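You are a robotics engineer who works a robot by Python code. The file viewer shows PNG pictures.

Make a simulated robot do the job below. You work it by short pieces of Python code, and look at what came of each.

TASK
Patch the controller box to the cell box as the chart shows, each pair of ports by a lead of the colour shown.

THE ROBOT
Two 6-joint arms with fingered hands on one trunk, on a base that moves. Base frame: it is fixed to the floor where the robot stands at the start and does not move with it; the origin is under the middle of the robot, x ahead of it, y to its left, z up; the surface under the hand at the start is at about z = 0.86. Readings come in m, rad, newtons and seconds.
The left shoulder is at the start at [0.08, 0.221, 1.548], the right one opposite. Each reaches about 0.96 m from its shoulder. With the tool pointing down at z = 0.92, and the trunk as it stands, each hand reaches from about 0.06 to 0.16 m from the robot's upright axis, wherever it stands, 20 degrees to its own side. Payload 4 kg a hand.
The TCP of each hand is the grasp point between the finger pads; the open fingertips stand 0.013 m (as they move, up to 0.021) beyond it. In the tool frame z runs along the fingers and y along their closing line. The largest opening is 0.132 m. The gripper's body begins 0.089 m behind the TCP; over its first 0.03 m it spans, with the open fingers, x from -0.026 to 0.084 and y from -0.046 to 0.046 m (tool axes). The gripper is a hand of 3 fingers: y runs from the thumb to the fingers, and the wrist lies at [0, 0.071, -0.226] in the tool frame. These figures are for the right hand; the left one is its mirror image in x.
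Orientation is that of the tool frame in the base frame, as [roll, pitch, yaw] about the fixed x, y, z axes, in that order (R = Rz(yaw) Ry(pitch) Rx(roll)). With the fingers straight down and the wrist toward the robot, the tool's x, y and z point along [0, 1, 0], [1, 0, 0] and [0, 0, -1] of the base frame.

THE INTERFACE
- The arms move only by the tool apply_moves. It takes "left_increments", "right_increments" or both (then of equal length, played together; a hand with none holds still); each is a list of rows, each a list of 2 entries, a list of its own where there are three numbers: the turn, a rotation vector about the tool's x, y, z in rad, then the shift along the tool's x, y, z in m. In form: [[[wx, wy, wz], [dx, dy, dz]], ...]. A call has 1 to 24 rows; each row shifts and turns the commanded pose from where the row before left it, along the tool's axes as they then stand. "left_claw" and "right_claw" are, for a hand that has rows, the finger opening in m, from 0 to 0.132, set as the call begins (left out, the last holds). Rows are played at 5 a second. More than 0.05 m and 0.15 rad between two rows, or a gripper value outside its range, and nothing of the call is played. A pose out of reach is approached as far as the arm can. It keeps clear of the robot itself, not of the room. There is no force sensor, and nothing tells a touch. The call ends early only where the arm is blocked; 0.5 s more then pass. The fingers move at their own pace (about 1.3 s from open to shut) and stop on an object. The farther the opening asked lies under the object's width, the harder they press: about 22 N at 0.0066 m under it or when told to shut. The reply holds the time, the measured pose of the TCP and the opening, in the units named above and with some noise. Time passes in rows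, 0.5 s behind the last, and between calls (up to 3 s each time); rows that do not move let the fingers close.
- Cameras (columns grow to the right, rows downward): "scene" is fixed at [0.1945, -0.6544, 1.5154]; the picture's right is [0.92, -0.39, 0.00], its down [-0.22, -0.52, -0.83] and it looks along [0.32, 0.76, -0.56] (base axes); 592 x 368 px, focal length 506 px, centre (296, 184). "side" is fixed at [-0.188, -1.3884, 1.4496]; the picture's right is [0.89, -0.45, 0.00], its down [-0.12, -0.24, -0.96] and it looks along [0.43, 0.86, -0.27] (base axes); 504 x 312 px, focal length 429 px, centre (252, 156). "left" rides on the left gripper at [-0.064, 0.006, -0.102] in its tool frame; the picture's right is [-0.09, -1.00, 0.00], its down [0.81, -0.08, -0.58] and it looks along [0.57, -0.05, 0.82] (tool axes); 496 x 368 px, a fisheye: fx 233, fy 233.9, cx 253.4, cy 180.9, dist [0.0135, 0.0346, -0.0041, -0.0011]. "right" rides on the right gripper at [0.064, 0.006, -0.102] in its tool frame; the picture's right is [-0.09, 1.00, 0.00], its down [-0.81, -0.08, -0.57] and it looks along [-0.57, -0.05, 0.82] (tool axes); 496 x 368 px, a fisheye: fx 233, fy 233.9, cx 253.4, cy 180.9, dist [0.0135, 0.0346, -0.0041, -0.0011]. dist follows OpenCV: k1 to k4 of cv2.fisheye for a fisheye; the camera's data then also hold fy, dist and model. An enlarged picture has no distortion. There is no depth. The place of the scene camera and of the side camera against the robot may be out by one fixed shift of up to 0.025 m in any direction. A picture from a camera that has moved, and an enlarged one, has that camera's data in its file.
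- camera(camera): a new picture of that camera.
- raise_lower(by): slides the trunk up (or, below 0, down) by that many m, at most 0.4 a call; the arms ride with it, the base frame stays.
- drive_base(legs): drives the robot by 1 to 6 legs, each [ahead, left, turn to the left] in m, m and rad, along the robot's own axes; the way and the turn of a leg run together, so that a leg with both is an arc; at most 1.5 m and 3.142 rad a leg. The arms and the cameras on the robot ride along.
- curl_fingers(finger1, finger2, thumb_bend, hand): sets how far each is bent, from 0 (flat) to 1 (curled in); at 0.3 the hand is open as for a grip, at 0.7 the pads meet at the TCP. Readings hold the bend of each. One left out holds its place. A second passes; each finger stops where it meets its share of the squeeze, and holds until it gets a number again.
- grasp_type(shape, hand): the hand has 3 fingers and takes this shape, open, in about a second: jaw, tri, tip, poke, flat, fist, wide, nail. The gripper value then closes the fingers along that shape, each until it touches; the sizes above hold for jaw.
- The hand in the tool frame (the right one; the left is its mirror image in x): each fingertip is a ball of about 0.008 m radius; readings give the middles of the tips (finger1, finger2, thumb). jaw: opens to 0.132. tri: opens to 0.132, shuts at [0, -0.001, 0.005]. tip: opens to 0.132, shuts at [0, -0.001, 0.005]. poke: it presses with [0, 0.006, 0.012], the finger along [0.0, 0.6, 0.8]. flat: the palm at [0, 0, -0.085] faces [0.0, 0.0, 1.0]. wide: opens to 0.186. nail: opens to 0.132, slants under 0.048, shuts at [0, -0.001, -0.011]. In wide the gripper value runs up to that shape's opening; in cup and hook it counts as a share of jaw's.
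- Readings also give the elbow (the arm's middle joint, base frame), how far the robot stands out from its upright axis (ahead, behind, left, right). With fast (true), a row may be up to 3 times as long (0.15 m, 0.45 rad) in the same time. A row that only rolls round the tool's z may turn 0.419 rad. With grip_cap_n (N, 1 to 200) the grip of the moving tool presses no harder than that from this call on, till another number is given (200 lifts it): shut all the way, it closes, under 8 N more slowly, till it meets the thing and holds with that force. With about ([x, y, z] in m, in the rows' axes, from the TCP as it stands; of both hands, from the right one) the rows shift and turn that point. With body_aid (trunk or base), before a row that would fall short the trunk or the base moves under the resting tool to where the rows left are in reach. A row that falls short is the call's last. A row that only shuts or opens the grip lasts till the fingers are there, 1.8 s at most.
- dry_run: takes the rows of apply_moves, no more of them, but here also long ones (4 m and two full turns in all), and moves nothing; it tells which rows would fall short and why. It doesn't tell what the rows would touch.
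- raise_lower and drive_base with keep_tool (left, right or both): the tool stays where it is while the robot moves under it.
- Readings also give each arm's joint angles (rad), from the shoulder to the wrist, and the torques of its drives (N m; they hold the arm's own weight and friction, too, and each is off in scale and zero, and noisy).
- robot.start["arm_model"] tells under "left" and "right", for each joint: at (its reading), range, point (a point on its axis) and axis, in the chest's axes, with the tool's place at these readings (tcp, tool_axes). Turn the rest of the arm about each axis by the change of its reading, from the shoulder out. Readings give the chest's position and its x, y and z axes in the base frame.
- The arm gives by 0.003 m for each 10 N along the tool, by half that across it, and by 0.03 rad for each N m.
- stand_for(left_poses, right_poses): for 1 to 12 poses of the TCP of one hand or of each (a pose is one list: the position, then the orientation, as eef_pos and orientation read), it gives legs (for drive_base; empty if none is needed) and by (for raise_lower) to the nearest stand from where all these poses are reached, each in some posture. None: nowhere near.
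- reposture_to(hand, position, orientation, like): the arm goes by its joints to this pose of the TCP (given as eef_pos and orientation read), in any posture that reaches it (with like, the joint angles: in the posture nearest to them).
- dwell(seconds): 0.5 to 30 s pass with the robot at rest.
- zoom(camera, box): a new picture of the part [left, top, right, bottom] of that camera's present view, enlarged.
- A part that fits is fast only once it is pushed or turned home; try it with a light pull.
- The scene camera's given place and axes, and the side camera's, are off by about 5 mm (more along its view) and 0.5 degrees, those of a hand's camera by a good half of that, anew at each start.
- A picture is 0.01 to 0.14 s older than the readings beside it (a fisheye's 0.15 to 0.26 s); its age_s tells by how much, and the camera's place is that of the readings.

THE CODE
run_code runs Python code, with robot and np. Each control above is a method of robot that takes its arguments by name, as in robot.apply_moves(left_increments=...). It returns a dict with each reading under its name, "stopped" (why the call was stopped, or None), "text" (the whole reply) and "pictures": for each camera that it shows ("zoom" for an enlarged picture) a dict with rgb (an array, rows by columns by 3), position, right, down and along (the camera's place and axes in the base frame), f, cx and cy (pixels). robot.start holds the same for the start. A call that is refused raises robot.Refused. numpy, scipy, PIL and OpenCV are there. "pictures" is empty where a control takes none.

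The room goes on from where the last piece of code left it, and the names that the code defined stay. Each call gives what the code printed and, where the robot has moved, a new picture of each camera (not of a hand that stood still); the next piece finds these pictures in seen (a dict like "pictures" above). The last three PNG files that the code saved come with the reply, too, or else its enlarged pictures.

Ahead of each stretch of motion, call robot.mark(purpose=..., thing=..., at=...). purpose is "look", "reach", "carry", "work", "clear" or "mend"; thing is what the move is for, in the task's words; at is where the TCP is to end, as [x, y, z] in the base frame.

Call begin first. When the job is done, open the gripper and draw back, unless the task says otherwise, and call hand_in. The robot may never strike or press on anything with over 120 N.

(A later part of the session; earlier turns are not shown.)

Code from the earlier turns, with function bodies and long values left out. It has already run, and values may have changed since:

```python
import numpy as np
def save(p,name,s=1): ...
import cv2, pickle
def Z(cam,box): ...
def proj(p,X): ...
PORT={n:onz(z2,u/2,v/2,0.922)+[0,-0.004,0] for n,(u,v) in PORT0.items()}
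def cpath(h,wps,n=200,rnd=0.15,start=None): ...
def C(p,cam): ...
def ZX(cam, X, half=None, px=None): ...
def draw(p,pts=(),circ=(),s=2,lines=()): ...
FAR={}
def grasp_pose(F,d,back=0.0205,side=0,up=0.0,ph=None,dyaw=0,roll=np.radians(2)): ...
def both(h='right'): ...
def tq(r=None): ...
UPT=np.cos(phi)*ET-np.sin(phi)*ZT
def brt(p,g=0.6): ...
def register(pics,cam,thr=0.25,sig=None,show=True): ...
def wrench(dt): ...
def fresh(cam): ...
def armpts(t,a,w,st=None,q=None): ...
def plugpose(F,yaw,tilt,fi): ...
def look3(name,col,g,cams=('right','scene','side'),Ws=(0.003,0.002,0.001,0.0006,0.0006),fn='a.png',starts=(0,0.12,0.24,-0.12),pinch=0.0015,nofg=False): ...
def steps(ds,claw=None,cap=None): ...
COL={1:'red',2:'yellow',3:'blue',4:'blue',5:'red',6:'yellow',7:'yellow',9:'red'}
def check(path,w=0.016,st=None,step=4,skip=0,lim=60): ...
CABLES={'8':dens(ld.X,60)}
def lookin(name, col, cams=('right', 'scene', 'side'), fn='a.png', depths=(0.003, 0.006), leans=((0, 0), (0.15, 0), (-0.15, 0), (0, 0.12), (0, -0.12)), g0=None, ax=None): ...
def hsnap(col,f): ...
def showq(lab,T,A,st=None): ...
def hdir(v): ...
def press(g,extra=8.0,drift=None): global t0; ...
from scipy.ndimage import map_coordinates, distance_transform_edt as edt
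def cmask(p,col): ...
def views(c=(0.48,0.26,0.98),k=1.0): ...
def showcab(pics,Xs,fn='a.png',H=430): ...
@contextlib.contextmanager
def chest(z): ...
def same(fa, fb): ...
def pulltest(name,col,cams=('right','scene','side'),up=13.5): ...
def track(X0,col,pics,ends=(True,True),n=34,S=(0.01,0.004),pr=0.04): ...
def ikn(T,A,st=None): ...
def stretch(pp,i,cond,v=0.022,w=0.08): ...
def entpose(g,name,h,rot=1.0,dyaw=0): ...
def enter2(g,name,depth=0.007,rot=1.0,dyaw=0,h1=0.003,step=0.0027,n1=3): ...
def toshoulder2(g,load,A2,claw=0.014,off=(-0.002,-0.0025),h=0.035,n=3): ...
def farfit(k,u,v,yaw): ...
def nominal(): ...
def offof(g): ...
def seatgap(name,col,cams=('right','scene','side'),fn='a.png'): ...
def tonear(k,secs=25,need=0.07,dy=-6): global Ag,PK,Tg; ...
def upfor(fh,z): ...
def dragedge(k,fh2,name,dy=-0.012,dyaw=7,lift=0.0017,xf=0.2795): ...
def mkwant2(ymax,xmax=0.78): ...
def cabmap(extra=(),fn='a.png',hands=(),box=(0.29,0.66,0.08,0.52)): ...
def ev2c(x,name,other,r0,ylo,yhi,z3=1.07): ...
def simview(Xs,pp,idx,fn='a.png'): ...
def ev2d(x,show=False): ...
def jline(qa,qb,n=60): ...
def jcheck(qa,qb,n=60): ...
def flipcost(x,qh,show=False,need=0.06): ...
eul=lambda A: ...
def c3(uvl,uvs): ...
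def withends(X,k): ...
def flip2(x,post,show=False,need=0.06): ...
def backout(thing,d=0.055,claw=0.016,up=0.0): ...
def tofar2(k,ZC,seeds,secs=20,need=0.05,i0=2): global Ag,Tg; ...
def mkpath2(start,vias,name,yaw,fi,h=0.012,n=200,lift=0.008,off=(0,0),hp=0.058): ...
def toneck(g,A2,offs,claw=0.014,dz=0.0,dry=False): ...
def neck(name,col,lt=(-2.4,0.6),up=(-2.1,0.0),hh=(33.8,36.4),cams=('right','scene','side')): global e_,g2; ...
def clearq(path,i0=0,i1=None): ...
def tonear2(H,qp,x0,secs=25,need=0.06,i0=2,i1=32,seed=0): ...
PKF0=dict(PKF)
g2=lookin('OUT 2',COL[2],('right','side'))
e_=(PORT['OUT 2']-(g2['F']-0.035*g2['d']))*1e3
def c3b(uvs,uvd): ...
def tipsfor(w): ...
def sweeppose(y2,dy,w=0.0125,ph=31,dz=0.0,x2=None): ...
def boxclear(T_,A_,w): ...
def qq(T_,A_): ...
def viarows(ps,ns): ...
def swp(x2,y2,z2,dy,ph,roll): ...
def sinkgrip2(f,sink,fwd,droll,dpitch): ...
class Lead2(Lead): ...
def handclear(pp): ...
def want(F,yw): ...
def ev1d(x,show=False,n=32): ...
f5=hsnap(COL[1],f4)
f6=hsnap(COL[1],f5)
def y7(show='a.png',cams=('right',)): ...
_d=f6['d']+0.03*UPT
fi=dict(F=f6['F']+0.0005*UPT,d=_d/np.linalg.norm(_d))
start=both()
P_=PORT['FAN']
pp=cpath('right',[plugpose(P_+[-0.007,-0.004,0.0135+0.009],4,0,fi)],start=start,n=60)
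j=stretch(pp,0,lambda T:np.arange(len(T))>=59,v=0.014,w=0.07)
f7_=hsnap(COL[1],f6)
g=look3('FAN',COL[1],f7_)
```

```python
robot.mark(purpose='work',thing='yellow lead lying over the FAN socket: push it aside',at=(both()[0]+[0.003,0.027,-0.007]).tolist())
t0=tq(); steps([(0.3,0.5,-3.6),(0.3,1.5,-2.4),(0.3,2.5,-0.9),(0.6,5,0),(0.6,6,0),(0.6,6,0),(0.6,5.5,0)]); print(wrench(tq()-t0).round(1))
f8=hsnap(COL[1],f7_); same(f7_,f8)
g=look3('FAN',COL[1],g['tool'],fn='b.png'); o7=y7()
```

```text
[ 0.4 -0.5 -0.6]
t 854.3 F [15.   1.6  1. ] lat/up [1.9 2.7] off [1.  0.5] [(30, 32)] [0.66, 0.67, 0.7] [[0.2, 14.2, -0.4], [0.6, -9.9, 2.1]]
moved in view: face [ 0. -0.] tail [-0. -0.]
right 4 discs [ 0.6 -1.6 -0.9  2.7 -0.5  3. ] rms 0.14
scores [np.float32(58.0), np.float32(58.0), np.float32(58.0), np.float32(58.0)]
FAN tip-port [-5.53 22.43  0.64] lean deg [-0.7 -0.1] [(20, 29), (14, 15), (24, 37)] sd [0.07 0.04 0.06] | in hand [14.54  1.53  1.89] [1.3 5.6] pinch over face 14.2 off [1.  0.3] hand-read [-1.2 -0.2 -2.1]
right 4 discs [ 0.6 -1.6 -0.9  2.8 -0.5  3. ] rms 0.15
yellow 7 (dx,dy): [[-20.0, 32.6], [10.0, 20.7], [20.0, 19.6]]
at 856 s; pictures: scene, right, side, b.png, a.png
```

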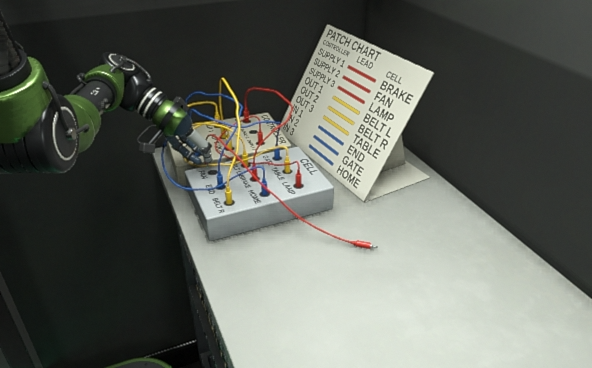

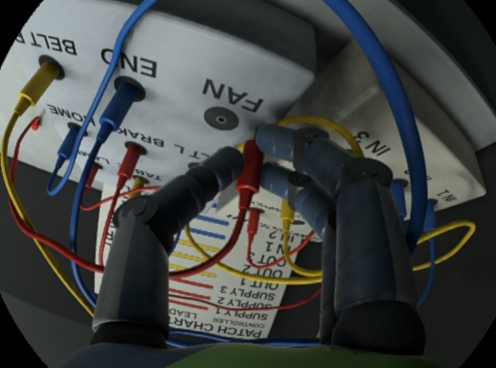

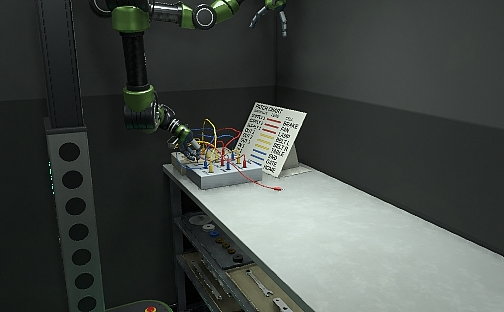

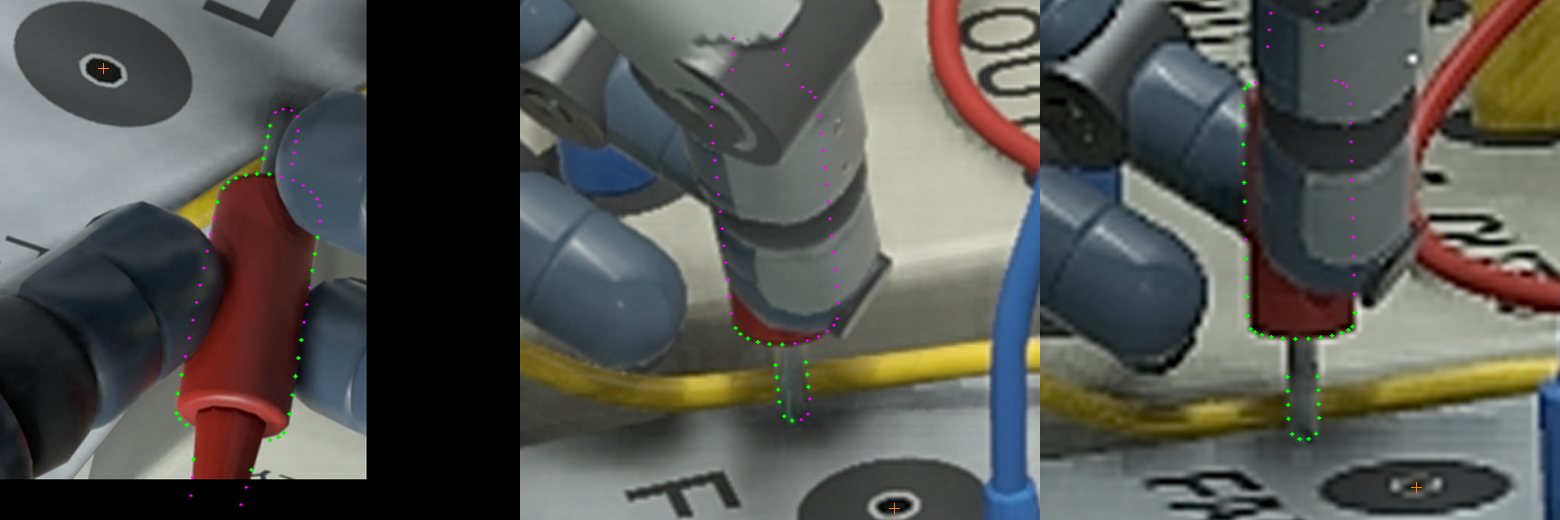

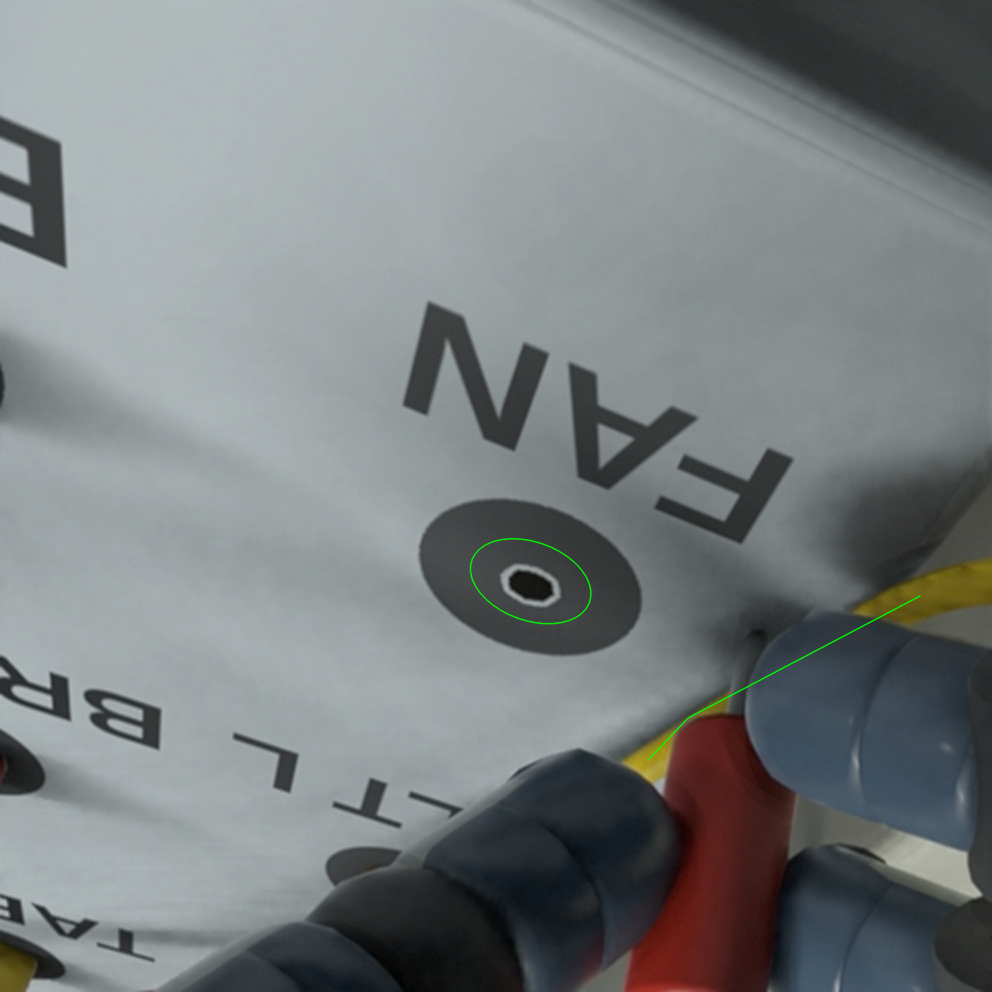

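```python
_e=(PORT['FAN']+[0,0,0.0035]-g['tip'])*1e3
robot.mark(purpose='carry',thing='red lead: near plug to FAN',at=(both()[0]+_e*1e-3).tolist())
steps([tuple(_e*np.array(u)) for u in ((0.15,0.2,0.6),(0.3,0.3,0.4),(0.35,0.3,0),(0.2,0.2,0))])
g=look3('FAN',COL[1],g['tool'],fn='b.png'); o7=y7()
```

```text
right 7 discs [-1.2 -1.   0.1  2.2  3.   2.8] rms 0.38
scores [np.float32(59.6), np.float32(59.6), np.float32(58.5), np.float32(59.6)]
FAN tip-port [-0.83  1.05  4.33] lean deg [-0.9 -0.2] [(24, 31), (15, 20), (25, 36)] sd [0.07 0.04 0.05] | in hand [15.03  1.5   1.67] [1.2 5.7] pinch over face 14.6 off [0.9 0.6] hand-read [-0.1 -1.  -1.1]
right 8 discs [-1.3 -1.1  0.1  2.1  2.9  2.8] rms 0.33
yellow 7 (dx,dy): [[-20.0, 30.8], [-10.0, 23.1]]
at 857 s; pictures: scene, right, side, b.png, a.png
```

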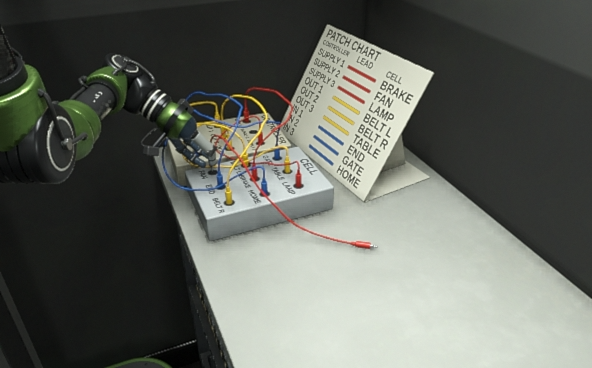

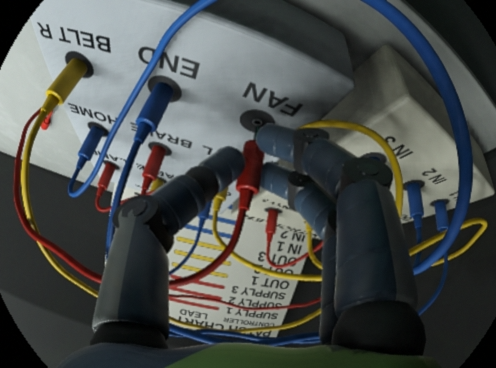

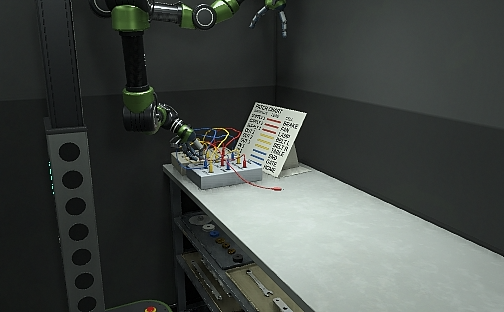

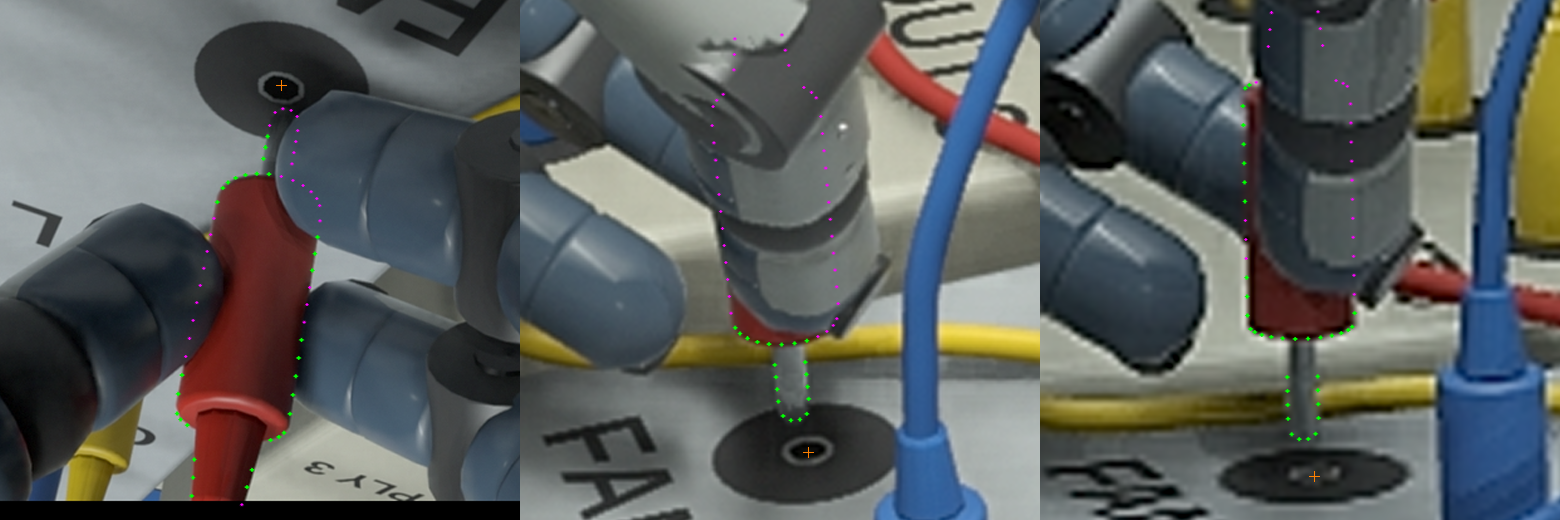

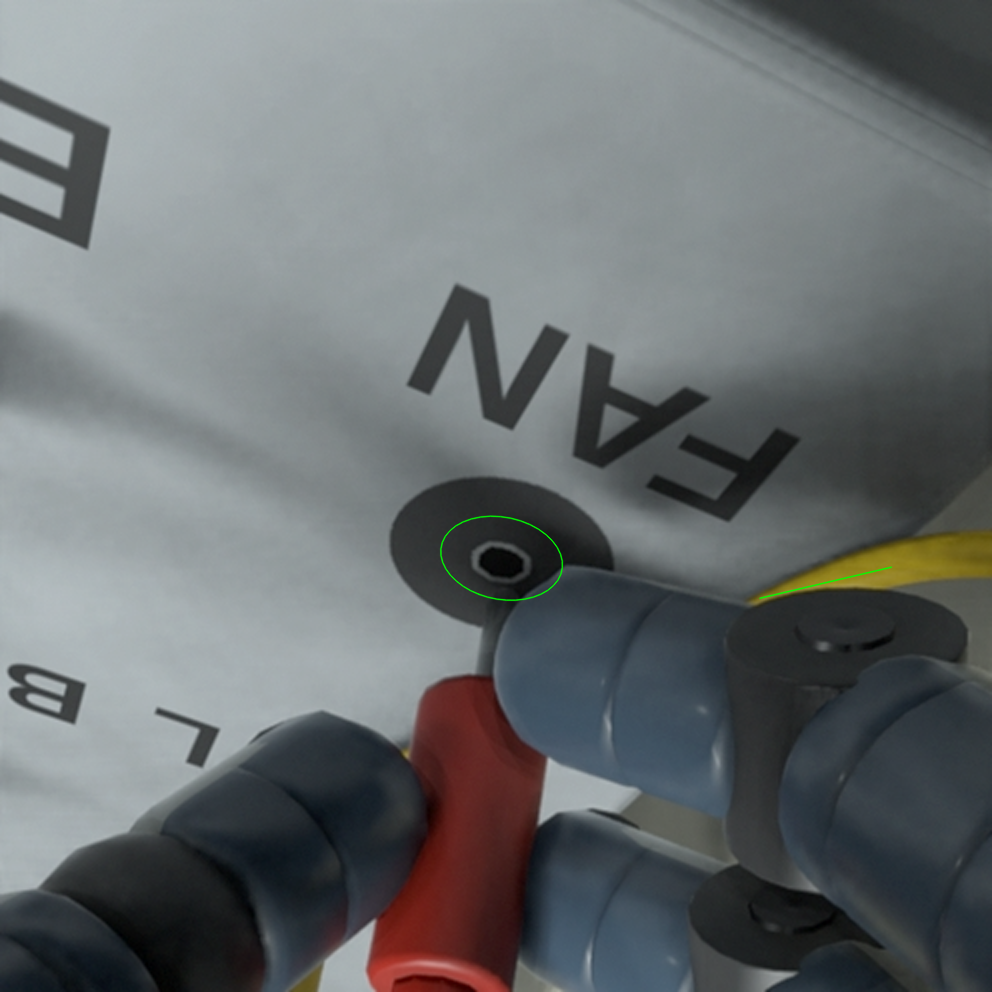

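```python
E_=entpose(g,'FAN',-0.009,1.0); showq('entry',*E_)
robot.mark(purpose='work',thing='red lead plug into FAN',at=E_[0].tolist())
t0=tq(); enter2(g,'FAN',depth=0.0092,rot=1.0,n1=1); w_=wrench(tq()-t0); print(w_.round(1))
g1=lookin('FAN',COL[1])
```

```text
entry                  F [-1.14  0.04  1.43  2.15  1.71  2.36] m0.29 b0.12  N [-1.14  0.04  1.43 -0.99 -1.71 -0.78] m0.29 b0.12
[-0.6  2.5  1.7]
right 5 discs [-0.5 -1.  -0.   1.2  0.3  1.6] rms 0.18
FAN gap 6.1 lean [-1.7  3.8] [(26, 34), (9, 11), (24, 28)] score 70 pinch over face 12.5 off [ 1.2 -0.8] tips [[0.9, 14.0, -0.7], [-0.5, -13.7, 0.1]] [0.66, 0.68, 0.68]
at 860 s; pictures: scene, right, side, a.png
```

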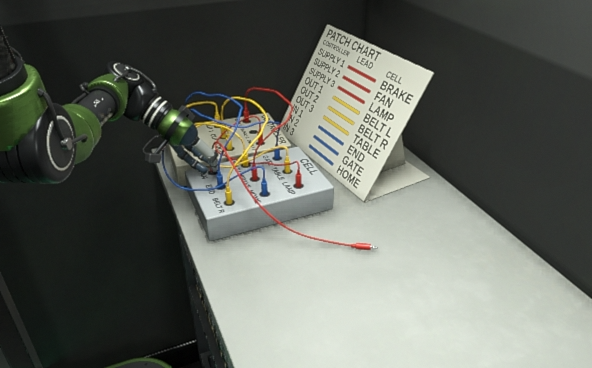

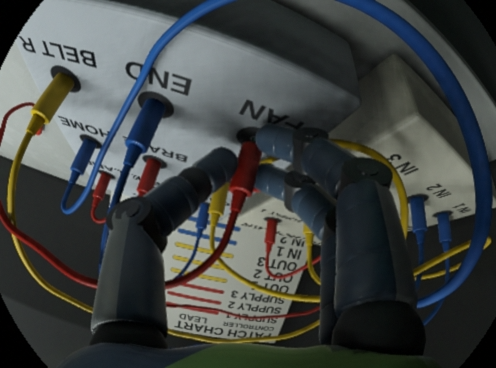

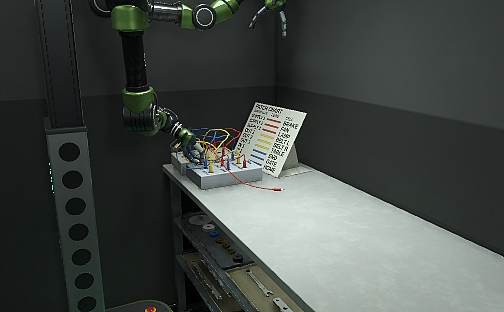

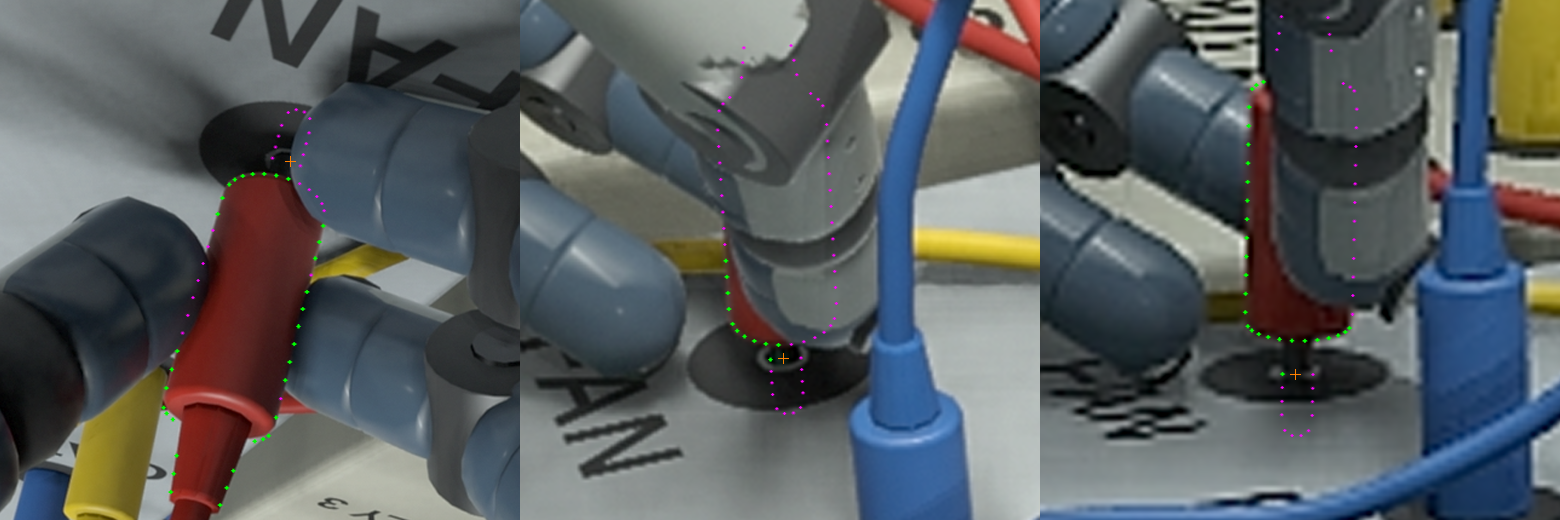

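```python
_g=dict(g1); _d=np.array([-0.022,0.04,-1]); _g['d']=_d/np.linalg.norm(_d); _g['F']=PORT['FAN']-0.0061*_g['d']
toshoulder2(_g,2.5,nominal(),off=(-0.001,-0.0012),h=0.0356)
ok_=neck('FAN',COL[1],up=(-1.9,0.0))
```

```text
shift [ 0.7 -2.1 24.7]
right 8 discs [ 0.  -2.3 -0.3  0.4  1.4  2.8] rms 0.35
FAN gap 6.1 lean [-0.6  2.5] [(28, 34), (27, 36), (34, 38)] score 109 pinch over face 35.3 off [-2.5 -1.2] tips [[0.8, 16.2, 1.1], [0.3, -17.8, -1.6]] [0.66, 0.66, 0.66]
not closed
at 862 s; pictures: scene, right, side, a.png
```

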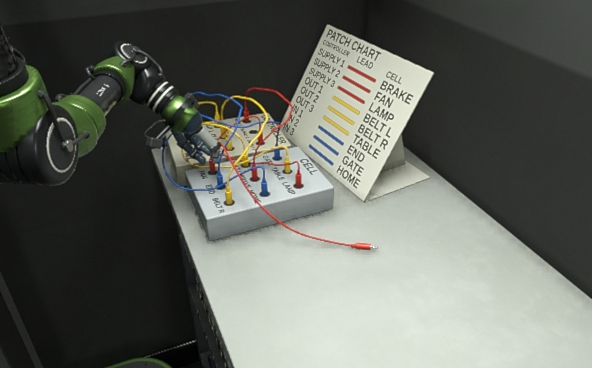

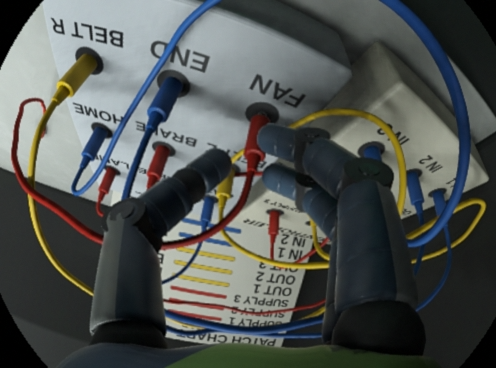

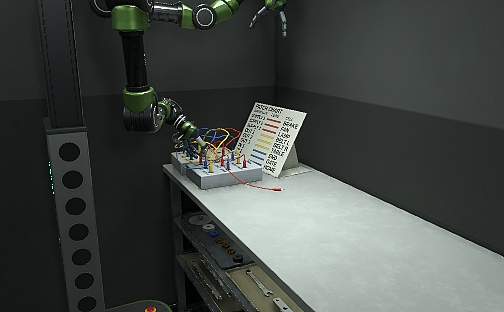

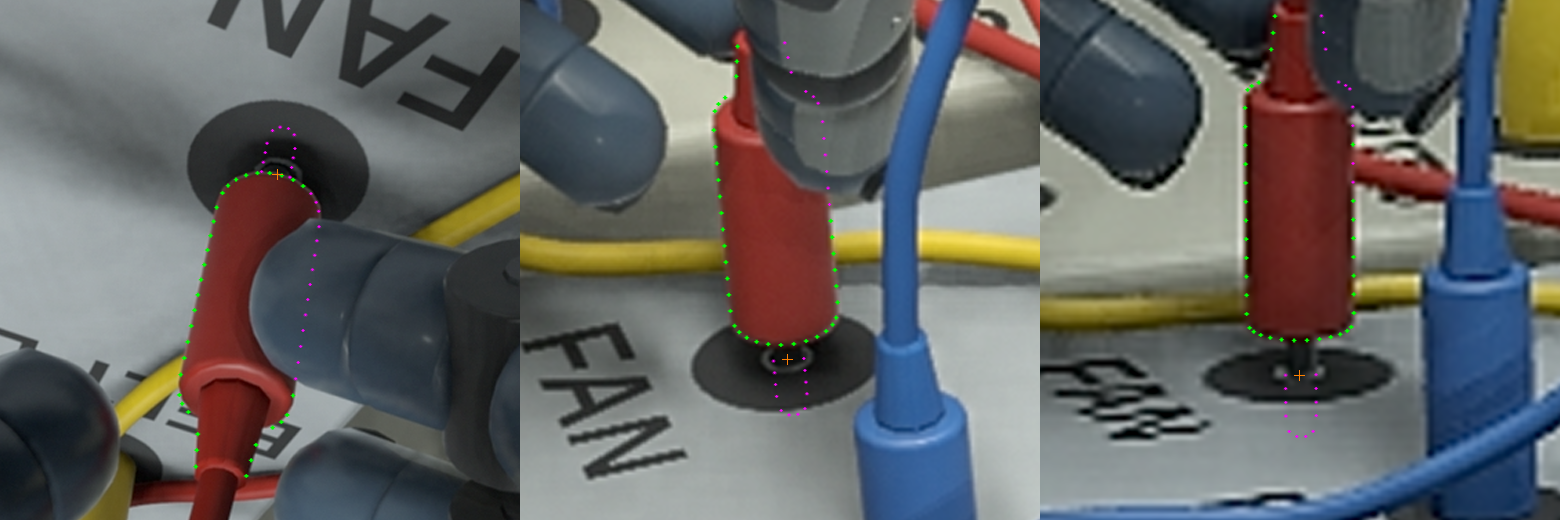

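```python
ok_=neck('FAN',COL[1],lt=(-2.9,0.6),up=(-1.9,0.0))
```

```text
right 8 discs [ 0.  -2.3 -0.3  0.3  1.3  2.8] rms 0.37
FAN gap 6.1 lean [-0.7  2.5] [(29, 35), (26, 36), (34, 39)] score 109 pinch over face 35.3 off [-2.5 -1.2] tips [[0.8, 16.2, 1.1], [0.3, -17.8, -1.6]] [0.66, 0.66, 0.66]
bend [0.66, 0.69, 0.72] tips rel [[9.67, 6.53, 20.44], [0.08, 11.44, -2.25], [-1.04, -6.87, 3.24]] w 0.009
right 8 discs [ 0.1 -2.3 -0.4  0.2  1.4  2.7] rms 0.36
FAN gap 6.2 lean [-1.   2.6] [(23, 24), (25, 32), (33, 34)] score 87 pinch over face 35.9 off [ 0.9 -0.3] tips [[0.1, 11.4, -2.2], [-1.0, -6.9, 3.2]] [0.66, 0.69, 0.72]
closed; to axis [-0.6  2.2] LT 2.2 UPT 0.5
at 863 s; pictures: scene, right, side, a.png
```

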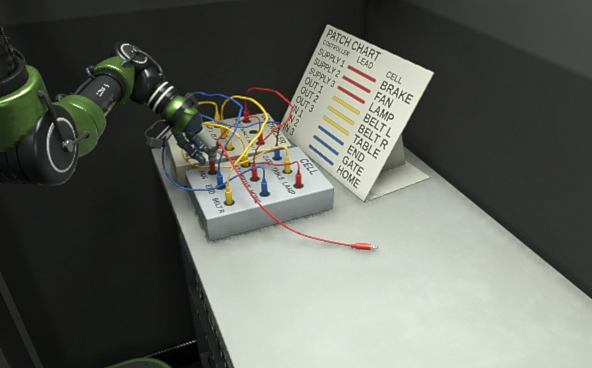

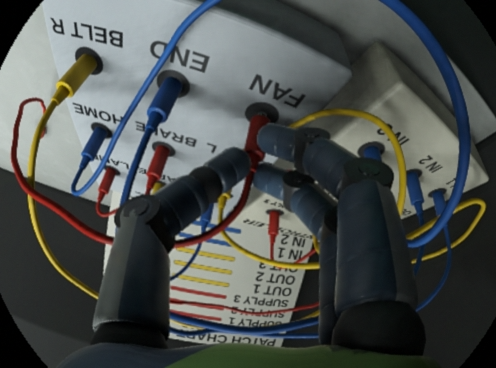

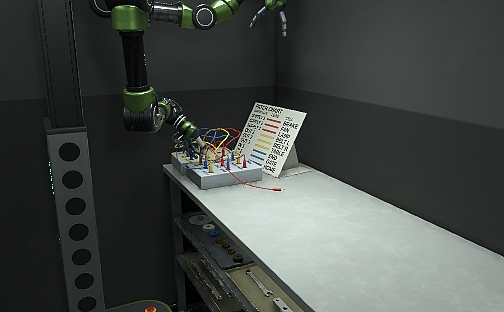

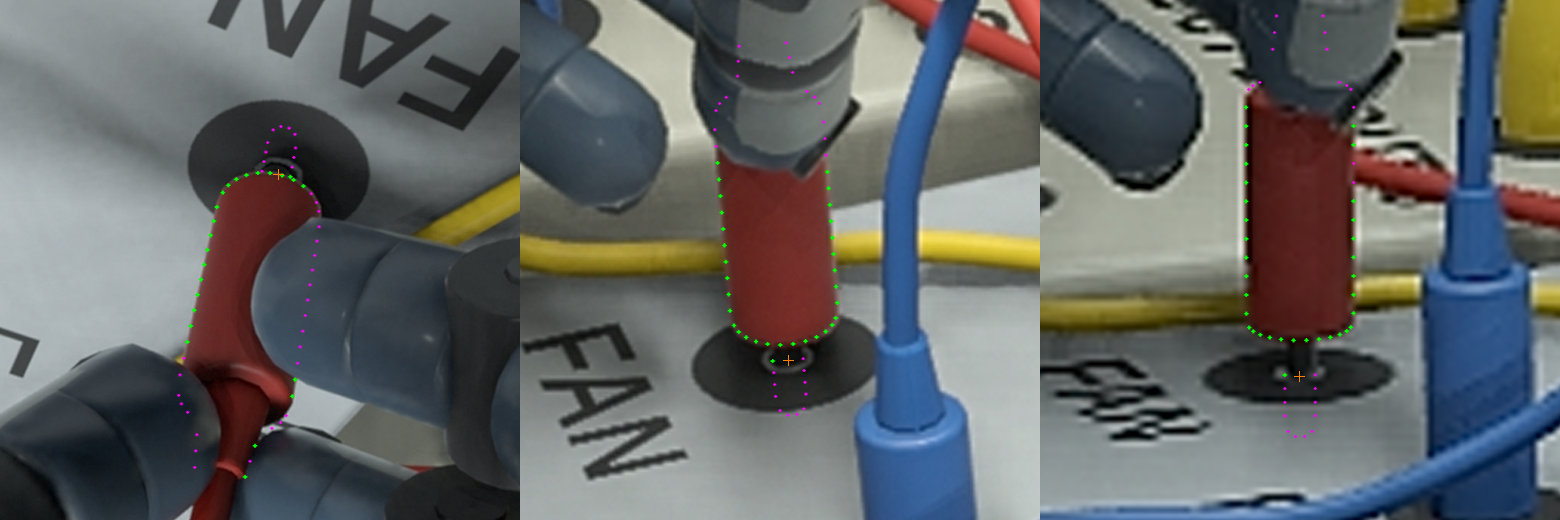

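```python
_e=e_.copy(); _e[2]=0
press(g2,extra=8.7,drift=_e+0.5*hdir(UPT))
sg=seatgap('FAN',COL[1])
```

```text
drift [-1.1  2.1  0. ] force [ 1.  -0.6  9.2] [0.66, 0.7, 0.71] [[-0.7, 10.8, -0.8], [0.0, -8.2, 3.2]]
right 5 discs [-0.3 -0.6 -0.2  2.7 -0.4  3.6] rms 0.38
FAN gap 0.1 lean [1.2 0.1] [(11, 20), (27, 27), (31, 32)]
at 865 s; pictures: scene, right, side, a.png
```

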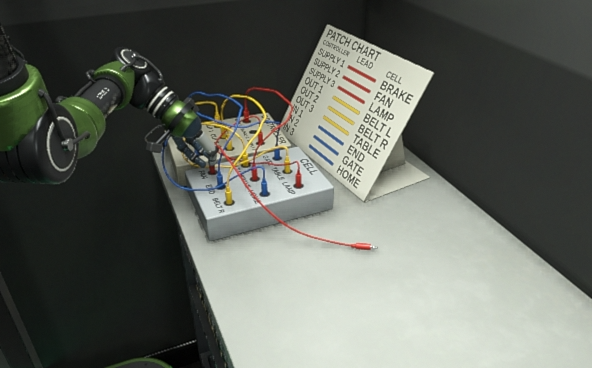

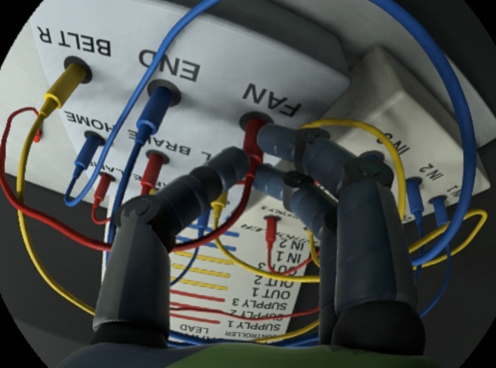

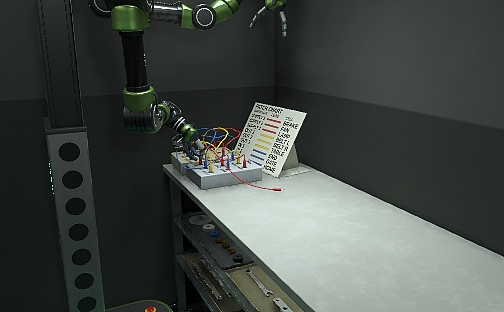

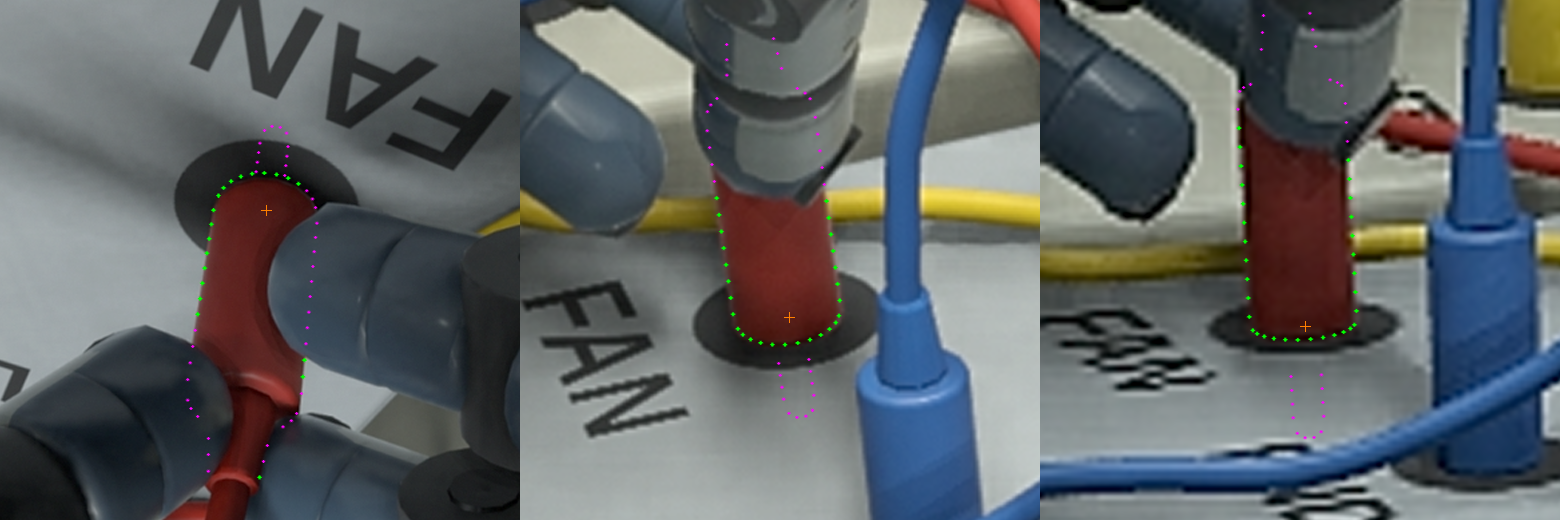

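```python
sg=pulltest('FAN',COL[1])
T,A=both(); print(check([(T,A),(T-A[:,2]*0.03,A),(T-A[:,2]*0.06,A)],step=1,lim=30))
```

```text
pull [-0.1 -0.6 -0.7] [0.66, 0.7, 0.72] [[-0.4, 10.4, -1.0], [0.1, -7.9, 3.7]]
right 8 discs [-1.4 -1.7 -0.1  3.6 -0.6  4. ] rms 0.32
FAN gap -0.0 lean [0.7 0.7] [(27, 32), (35, 36), (35, 40)]
margin (0.12, 2, 5) body 0.11 dq 0.11 rows 2 qend [-1.15 -0.    1.74 -0.95 -1.89 -1.02] {'cell': (22, 'B0', 0), 'cab8': (17, 'B2', 0), 'cab7': (22, 'B0', 0), 'cab3': (6, 'T1', 0)}
at 867 s; pictures: scene, right, side, a.png
```

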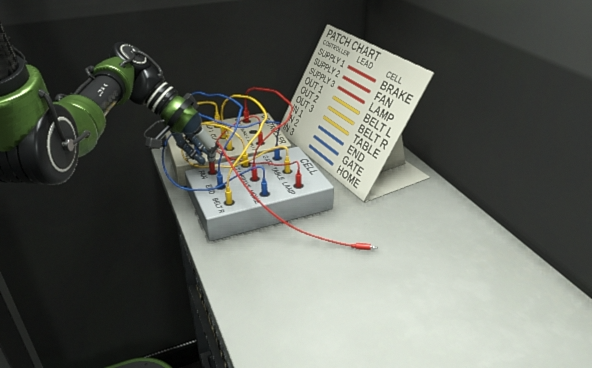

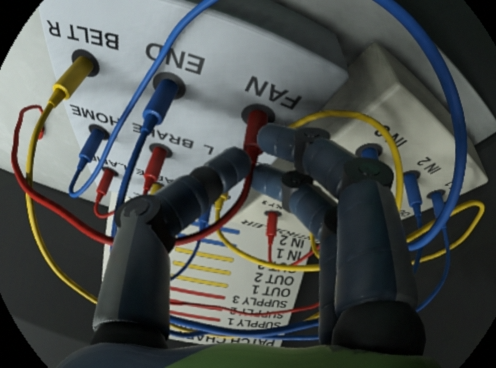

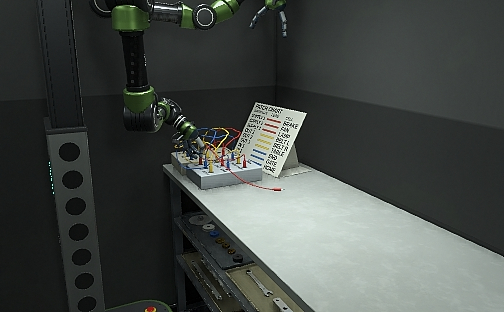

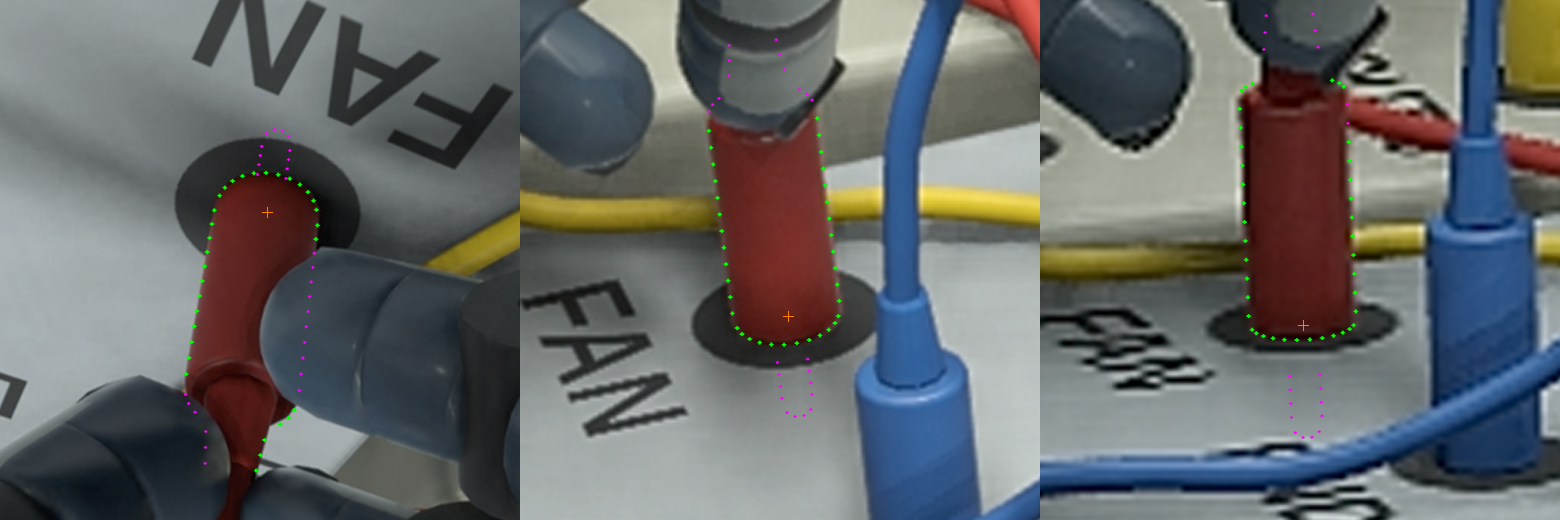

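```python
backout('red lead plug in FAN',0.06)
farfit(1,371,246,-35)
pv=views((0.49,0.2,0.98),1.25)
_ims=[draw(brt(p_,0.8),lines=list(CABLES.values())) for p_ in pv]
save(np.hstack([cv2.resize(i,(int(i.shape[1]*600/i.shape[0]),600)) for i in (_ims[0],_ims[2])]),'b.png'); save(cv2.resize(_ims[1],(800,800)),'c.png')
```

```text
('scene', 'side') F [ 0.6178 -0.0408  0.8666] yaw -30.8 dz 0.002 [(46, 60), (49, 60)]
at 869 s; pictures: scene, right, side, a.png, b.png, c.png
```

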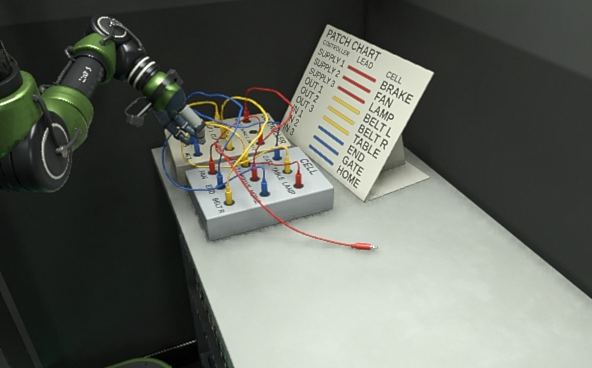

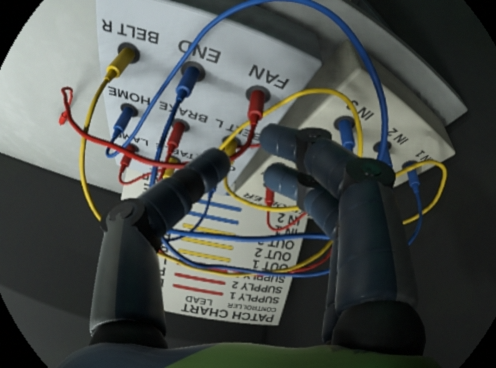

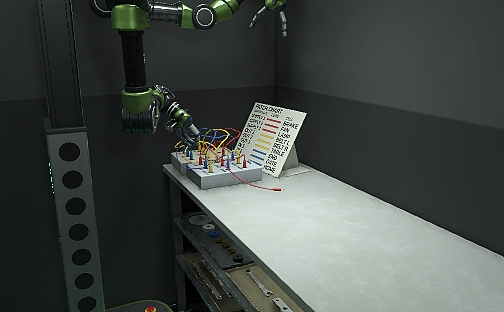

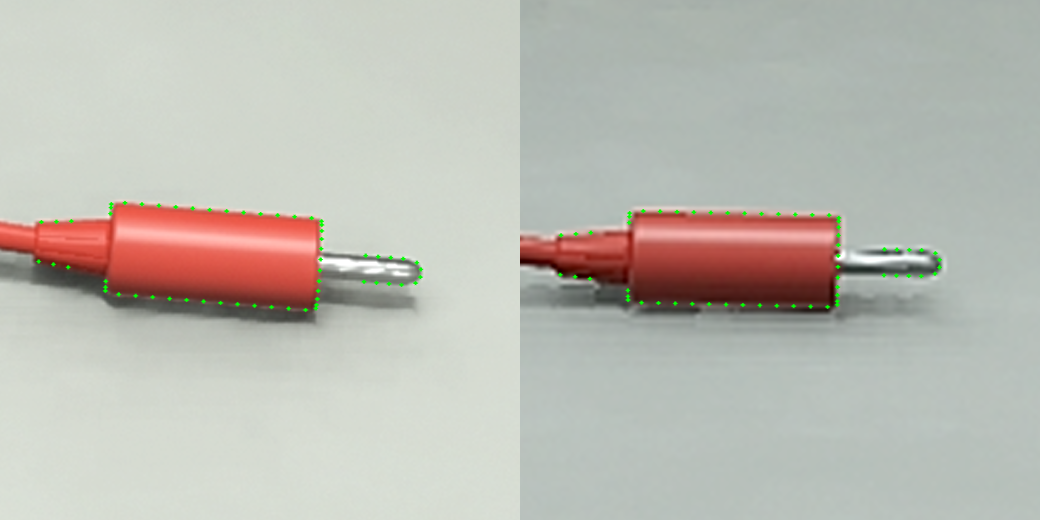

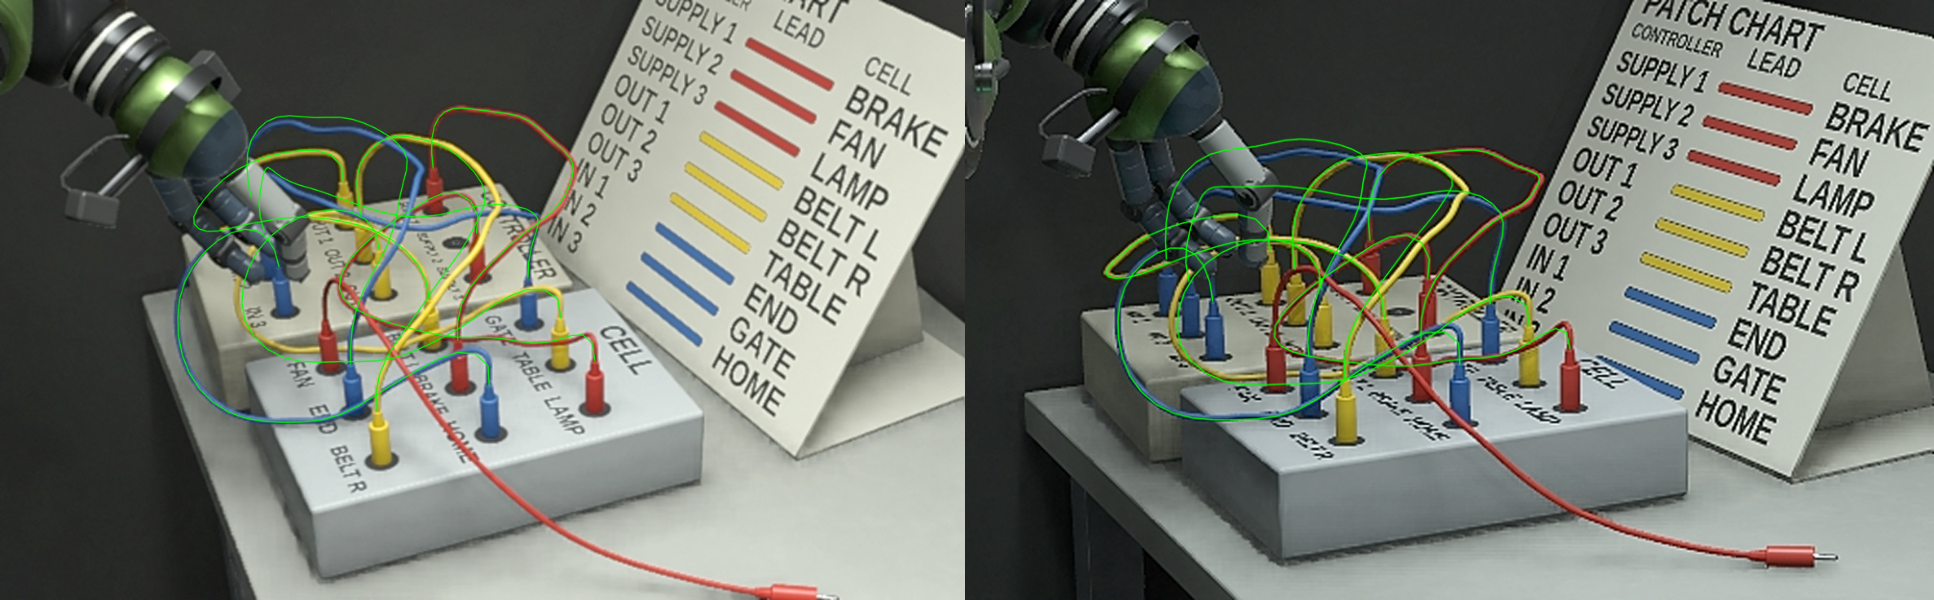

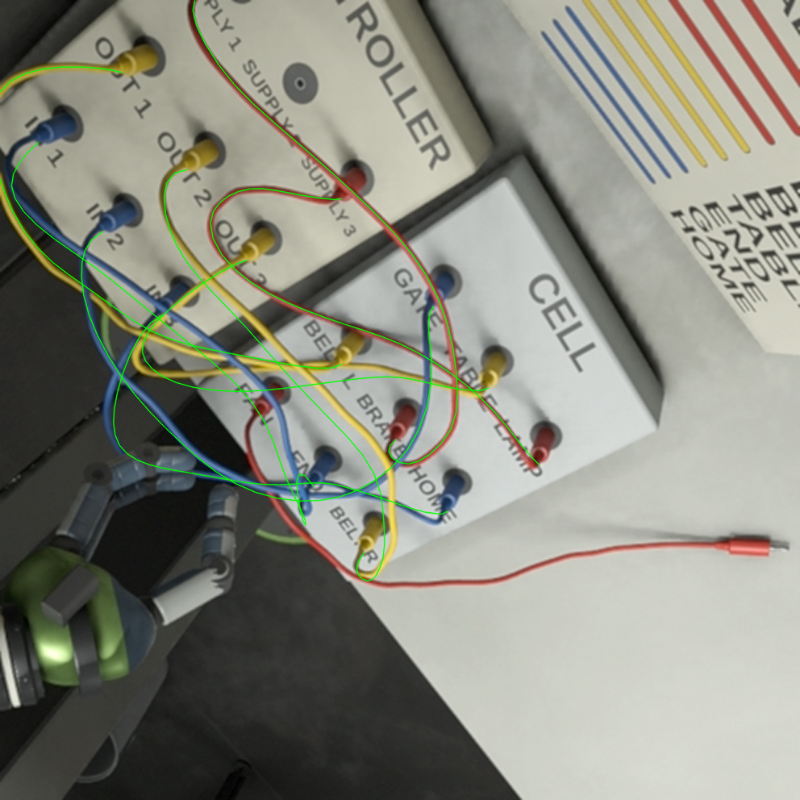

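```python
X1=c3([(258,412),(247,445),(262,485),(305,530),(365,582),(430,582),(500,578),(570,555),(650,546),(715,545)],[(326,320),(325,295),(335,279),(355,298),(395,355),(445,425),(490,480),(560,535),(650,573),(758,592)])
X1[0]=PORT['FAN']+[0,0,0.038]; X1[-1]=FAR[1]['F']-0.039*FAR[1]['d']
pv2=[C(ZX('scene',[0.5,0.1,0.93],px=135),'scene'),pv[1],pv[2]]
X1=track(X1,'red',pv2,ends=(True,False),S=(0.005,0.003)); print(X1[::3].round(3))
for k in ('2','3','4','7'):
    CABLES[k]=track(CABLES[k],COL[int(k)],pv,S=(0.008,0.004,0.003),pr=0.02)
showcab(pv,[X1]+[CABLES[k] for k in '2347'],fn='b.png'); cabmap(extra=[('1',X1)],box=(0.29,0.66,-0.08,0.52))
ZC=1.415
with chest(ZC):
    for ph in (27,29):
        for dy in (0,5):
            _T,_A=grasp_pose(FAR[1]['F']+[0,0.003,0],FAR[1]['d'],**dict(PKF0,dyaw=np.radians(dy),ph=np.radians(ph))); q=ikn(_T,_A); P_,R_,N_=armpts(_T,_A,0.014,None,q)
            c2=np.linalg.norm(P_[:,None]-X1[None],axis=2).min(1)-R_; c2[np.array([n_[0] in 'ABT' for n_ in N_])]=9
            print(ph,dy,'own cable %.0f %s'%(c2.min()*1e3,N_[c2.argmin()]),check([(_T+[0,0,0.02],_A),(_T,_A)],step=1,lim=40))
```

```text
[[ 0.395  0.252  0.958]
 [ 0.396  0.238  0.995]
 [ 0.399  0.203  1.01 ]
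 [ 0.402  0.164  1.009]
 [ 0.409  0.127  0.997]
 [ 0.422  0.1    0.972]
 [ 0.439  0.074  0.947]
 [ 0.461  0.053  0.922]
 [ 0.488  0.038  0.898]
 [ 0.519  0.02   0.881]
 [ 0.552  0.001  0.871]
 [ 0.585 -0.021  0.867]]
27 0 own cable -1 ball margin (0.81, 0, 3) body 0.09 dq 0.06 rows 1 qend [-0.21 -0.11  1.69  0.05 -0.62  1.54] {'cell': (22, 'ball', 1), 'table': (-1, 'T0', 1)}
27 5 own cable -2 ball margin (0.8, 0, 3) body 0.09 dq 0.06 rows 1 qend [-0.17 -0.13  1.7   0.23 -0.63  1.32] {'cell': (30, 'ball', 1), 'table': (-1, 'T0', 1)}
29 0 own cable 3 ball margin (0.8, 0, 3) body 0.10 dq 0.06 rows 1 qend [-0.2  -0.1   1.7   0.08 -0.67  1.53] {'cell': (24, 'ball', 1), 'table': (-1, 'T0', 1)}
29 5 own cable 3 ball margin (0.79, 0, 3) body 0.09 dq 0.06 rows 1 qend [-0.16 -0.12  1.72  0.25 -0.68  1.32] {'cell': (32, 'ball', 1), 'table': (-1, 'T0', 1)}
at 869 s; pictures: b.png, a.png
```

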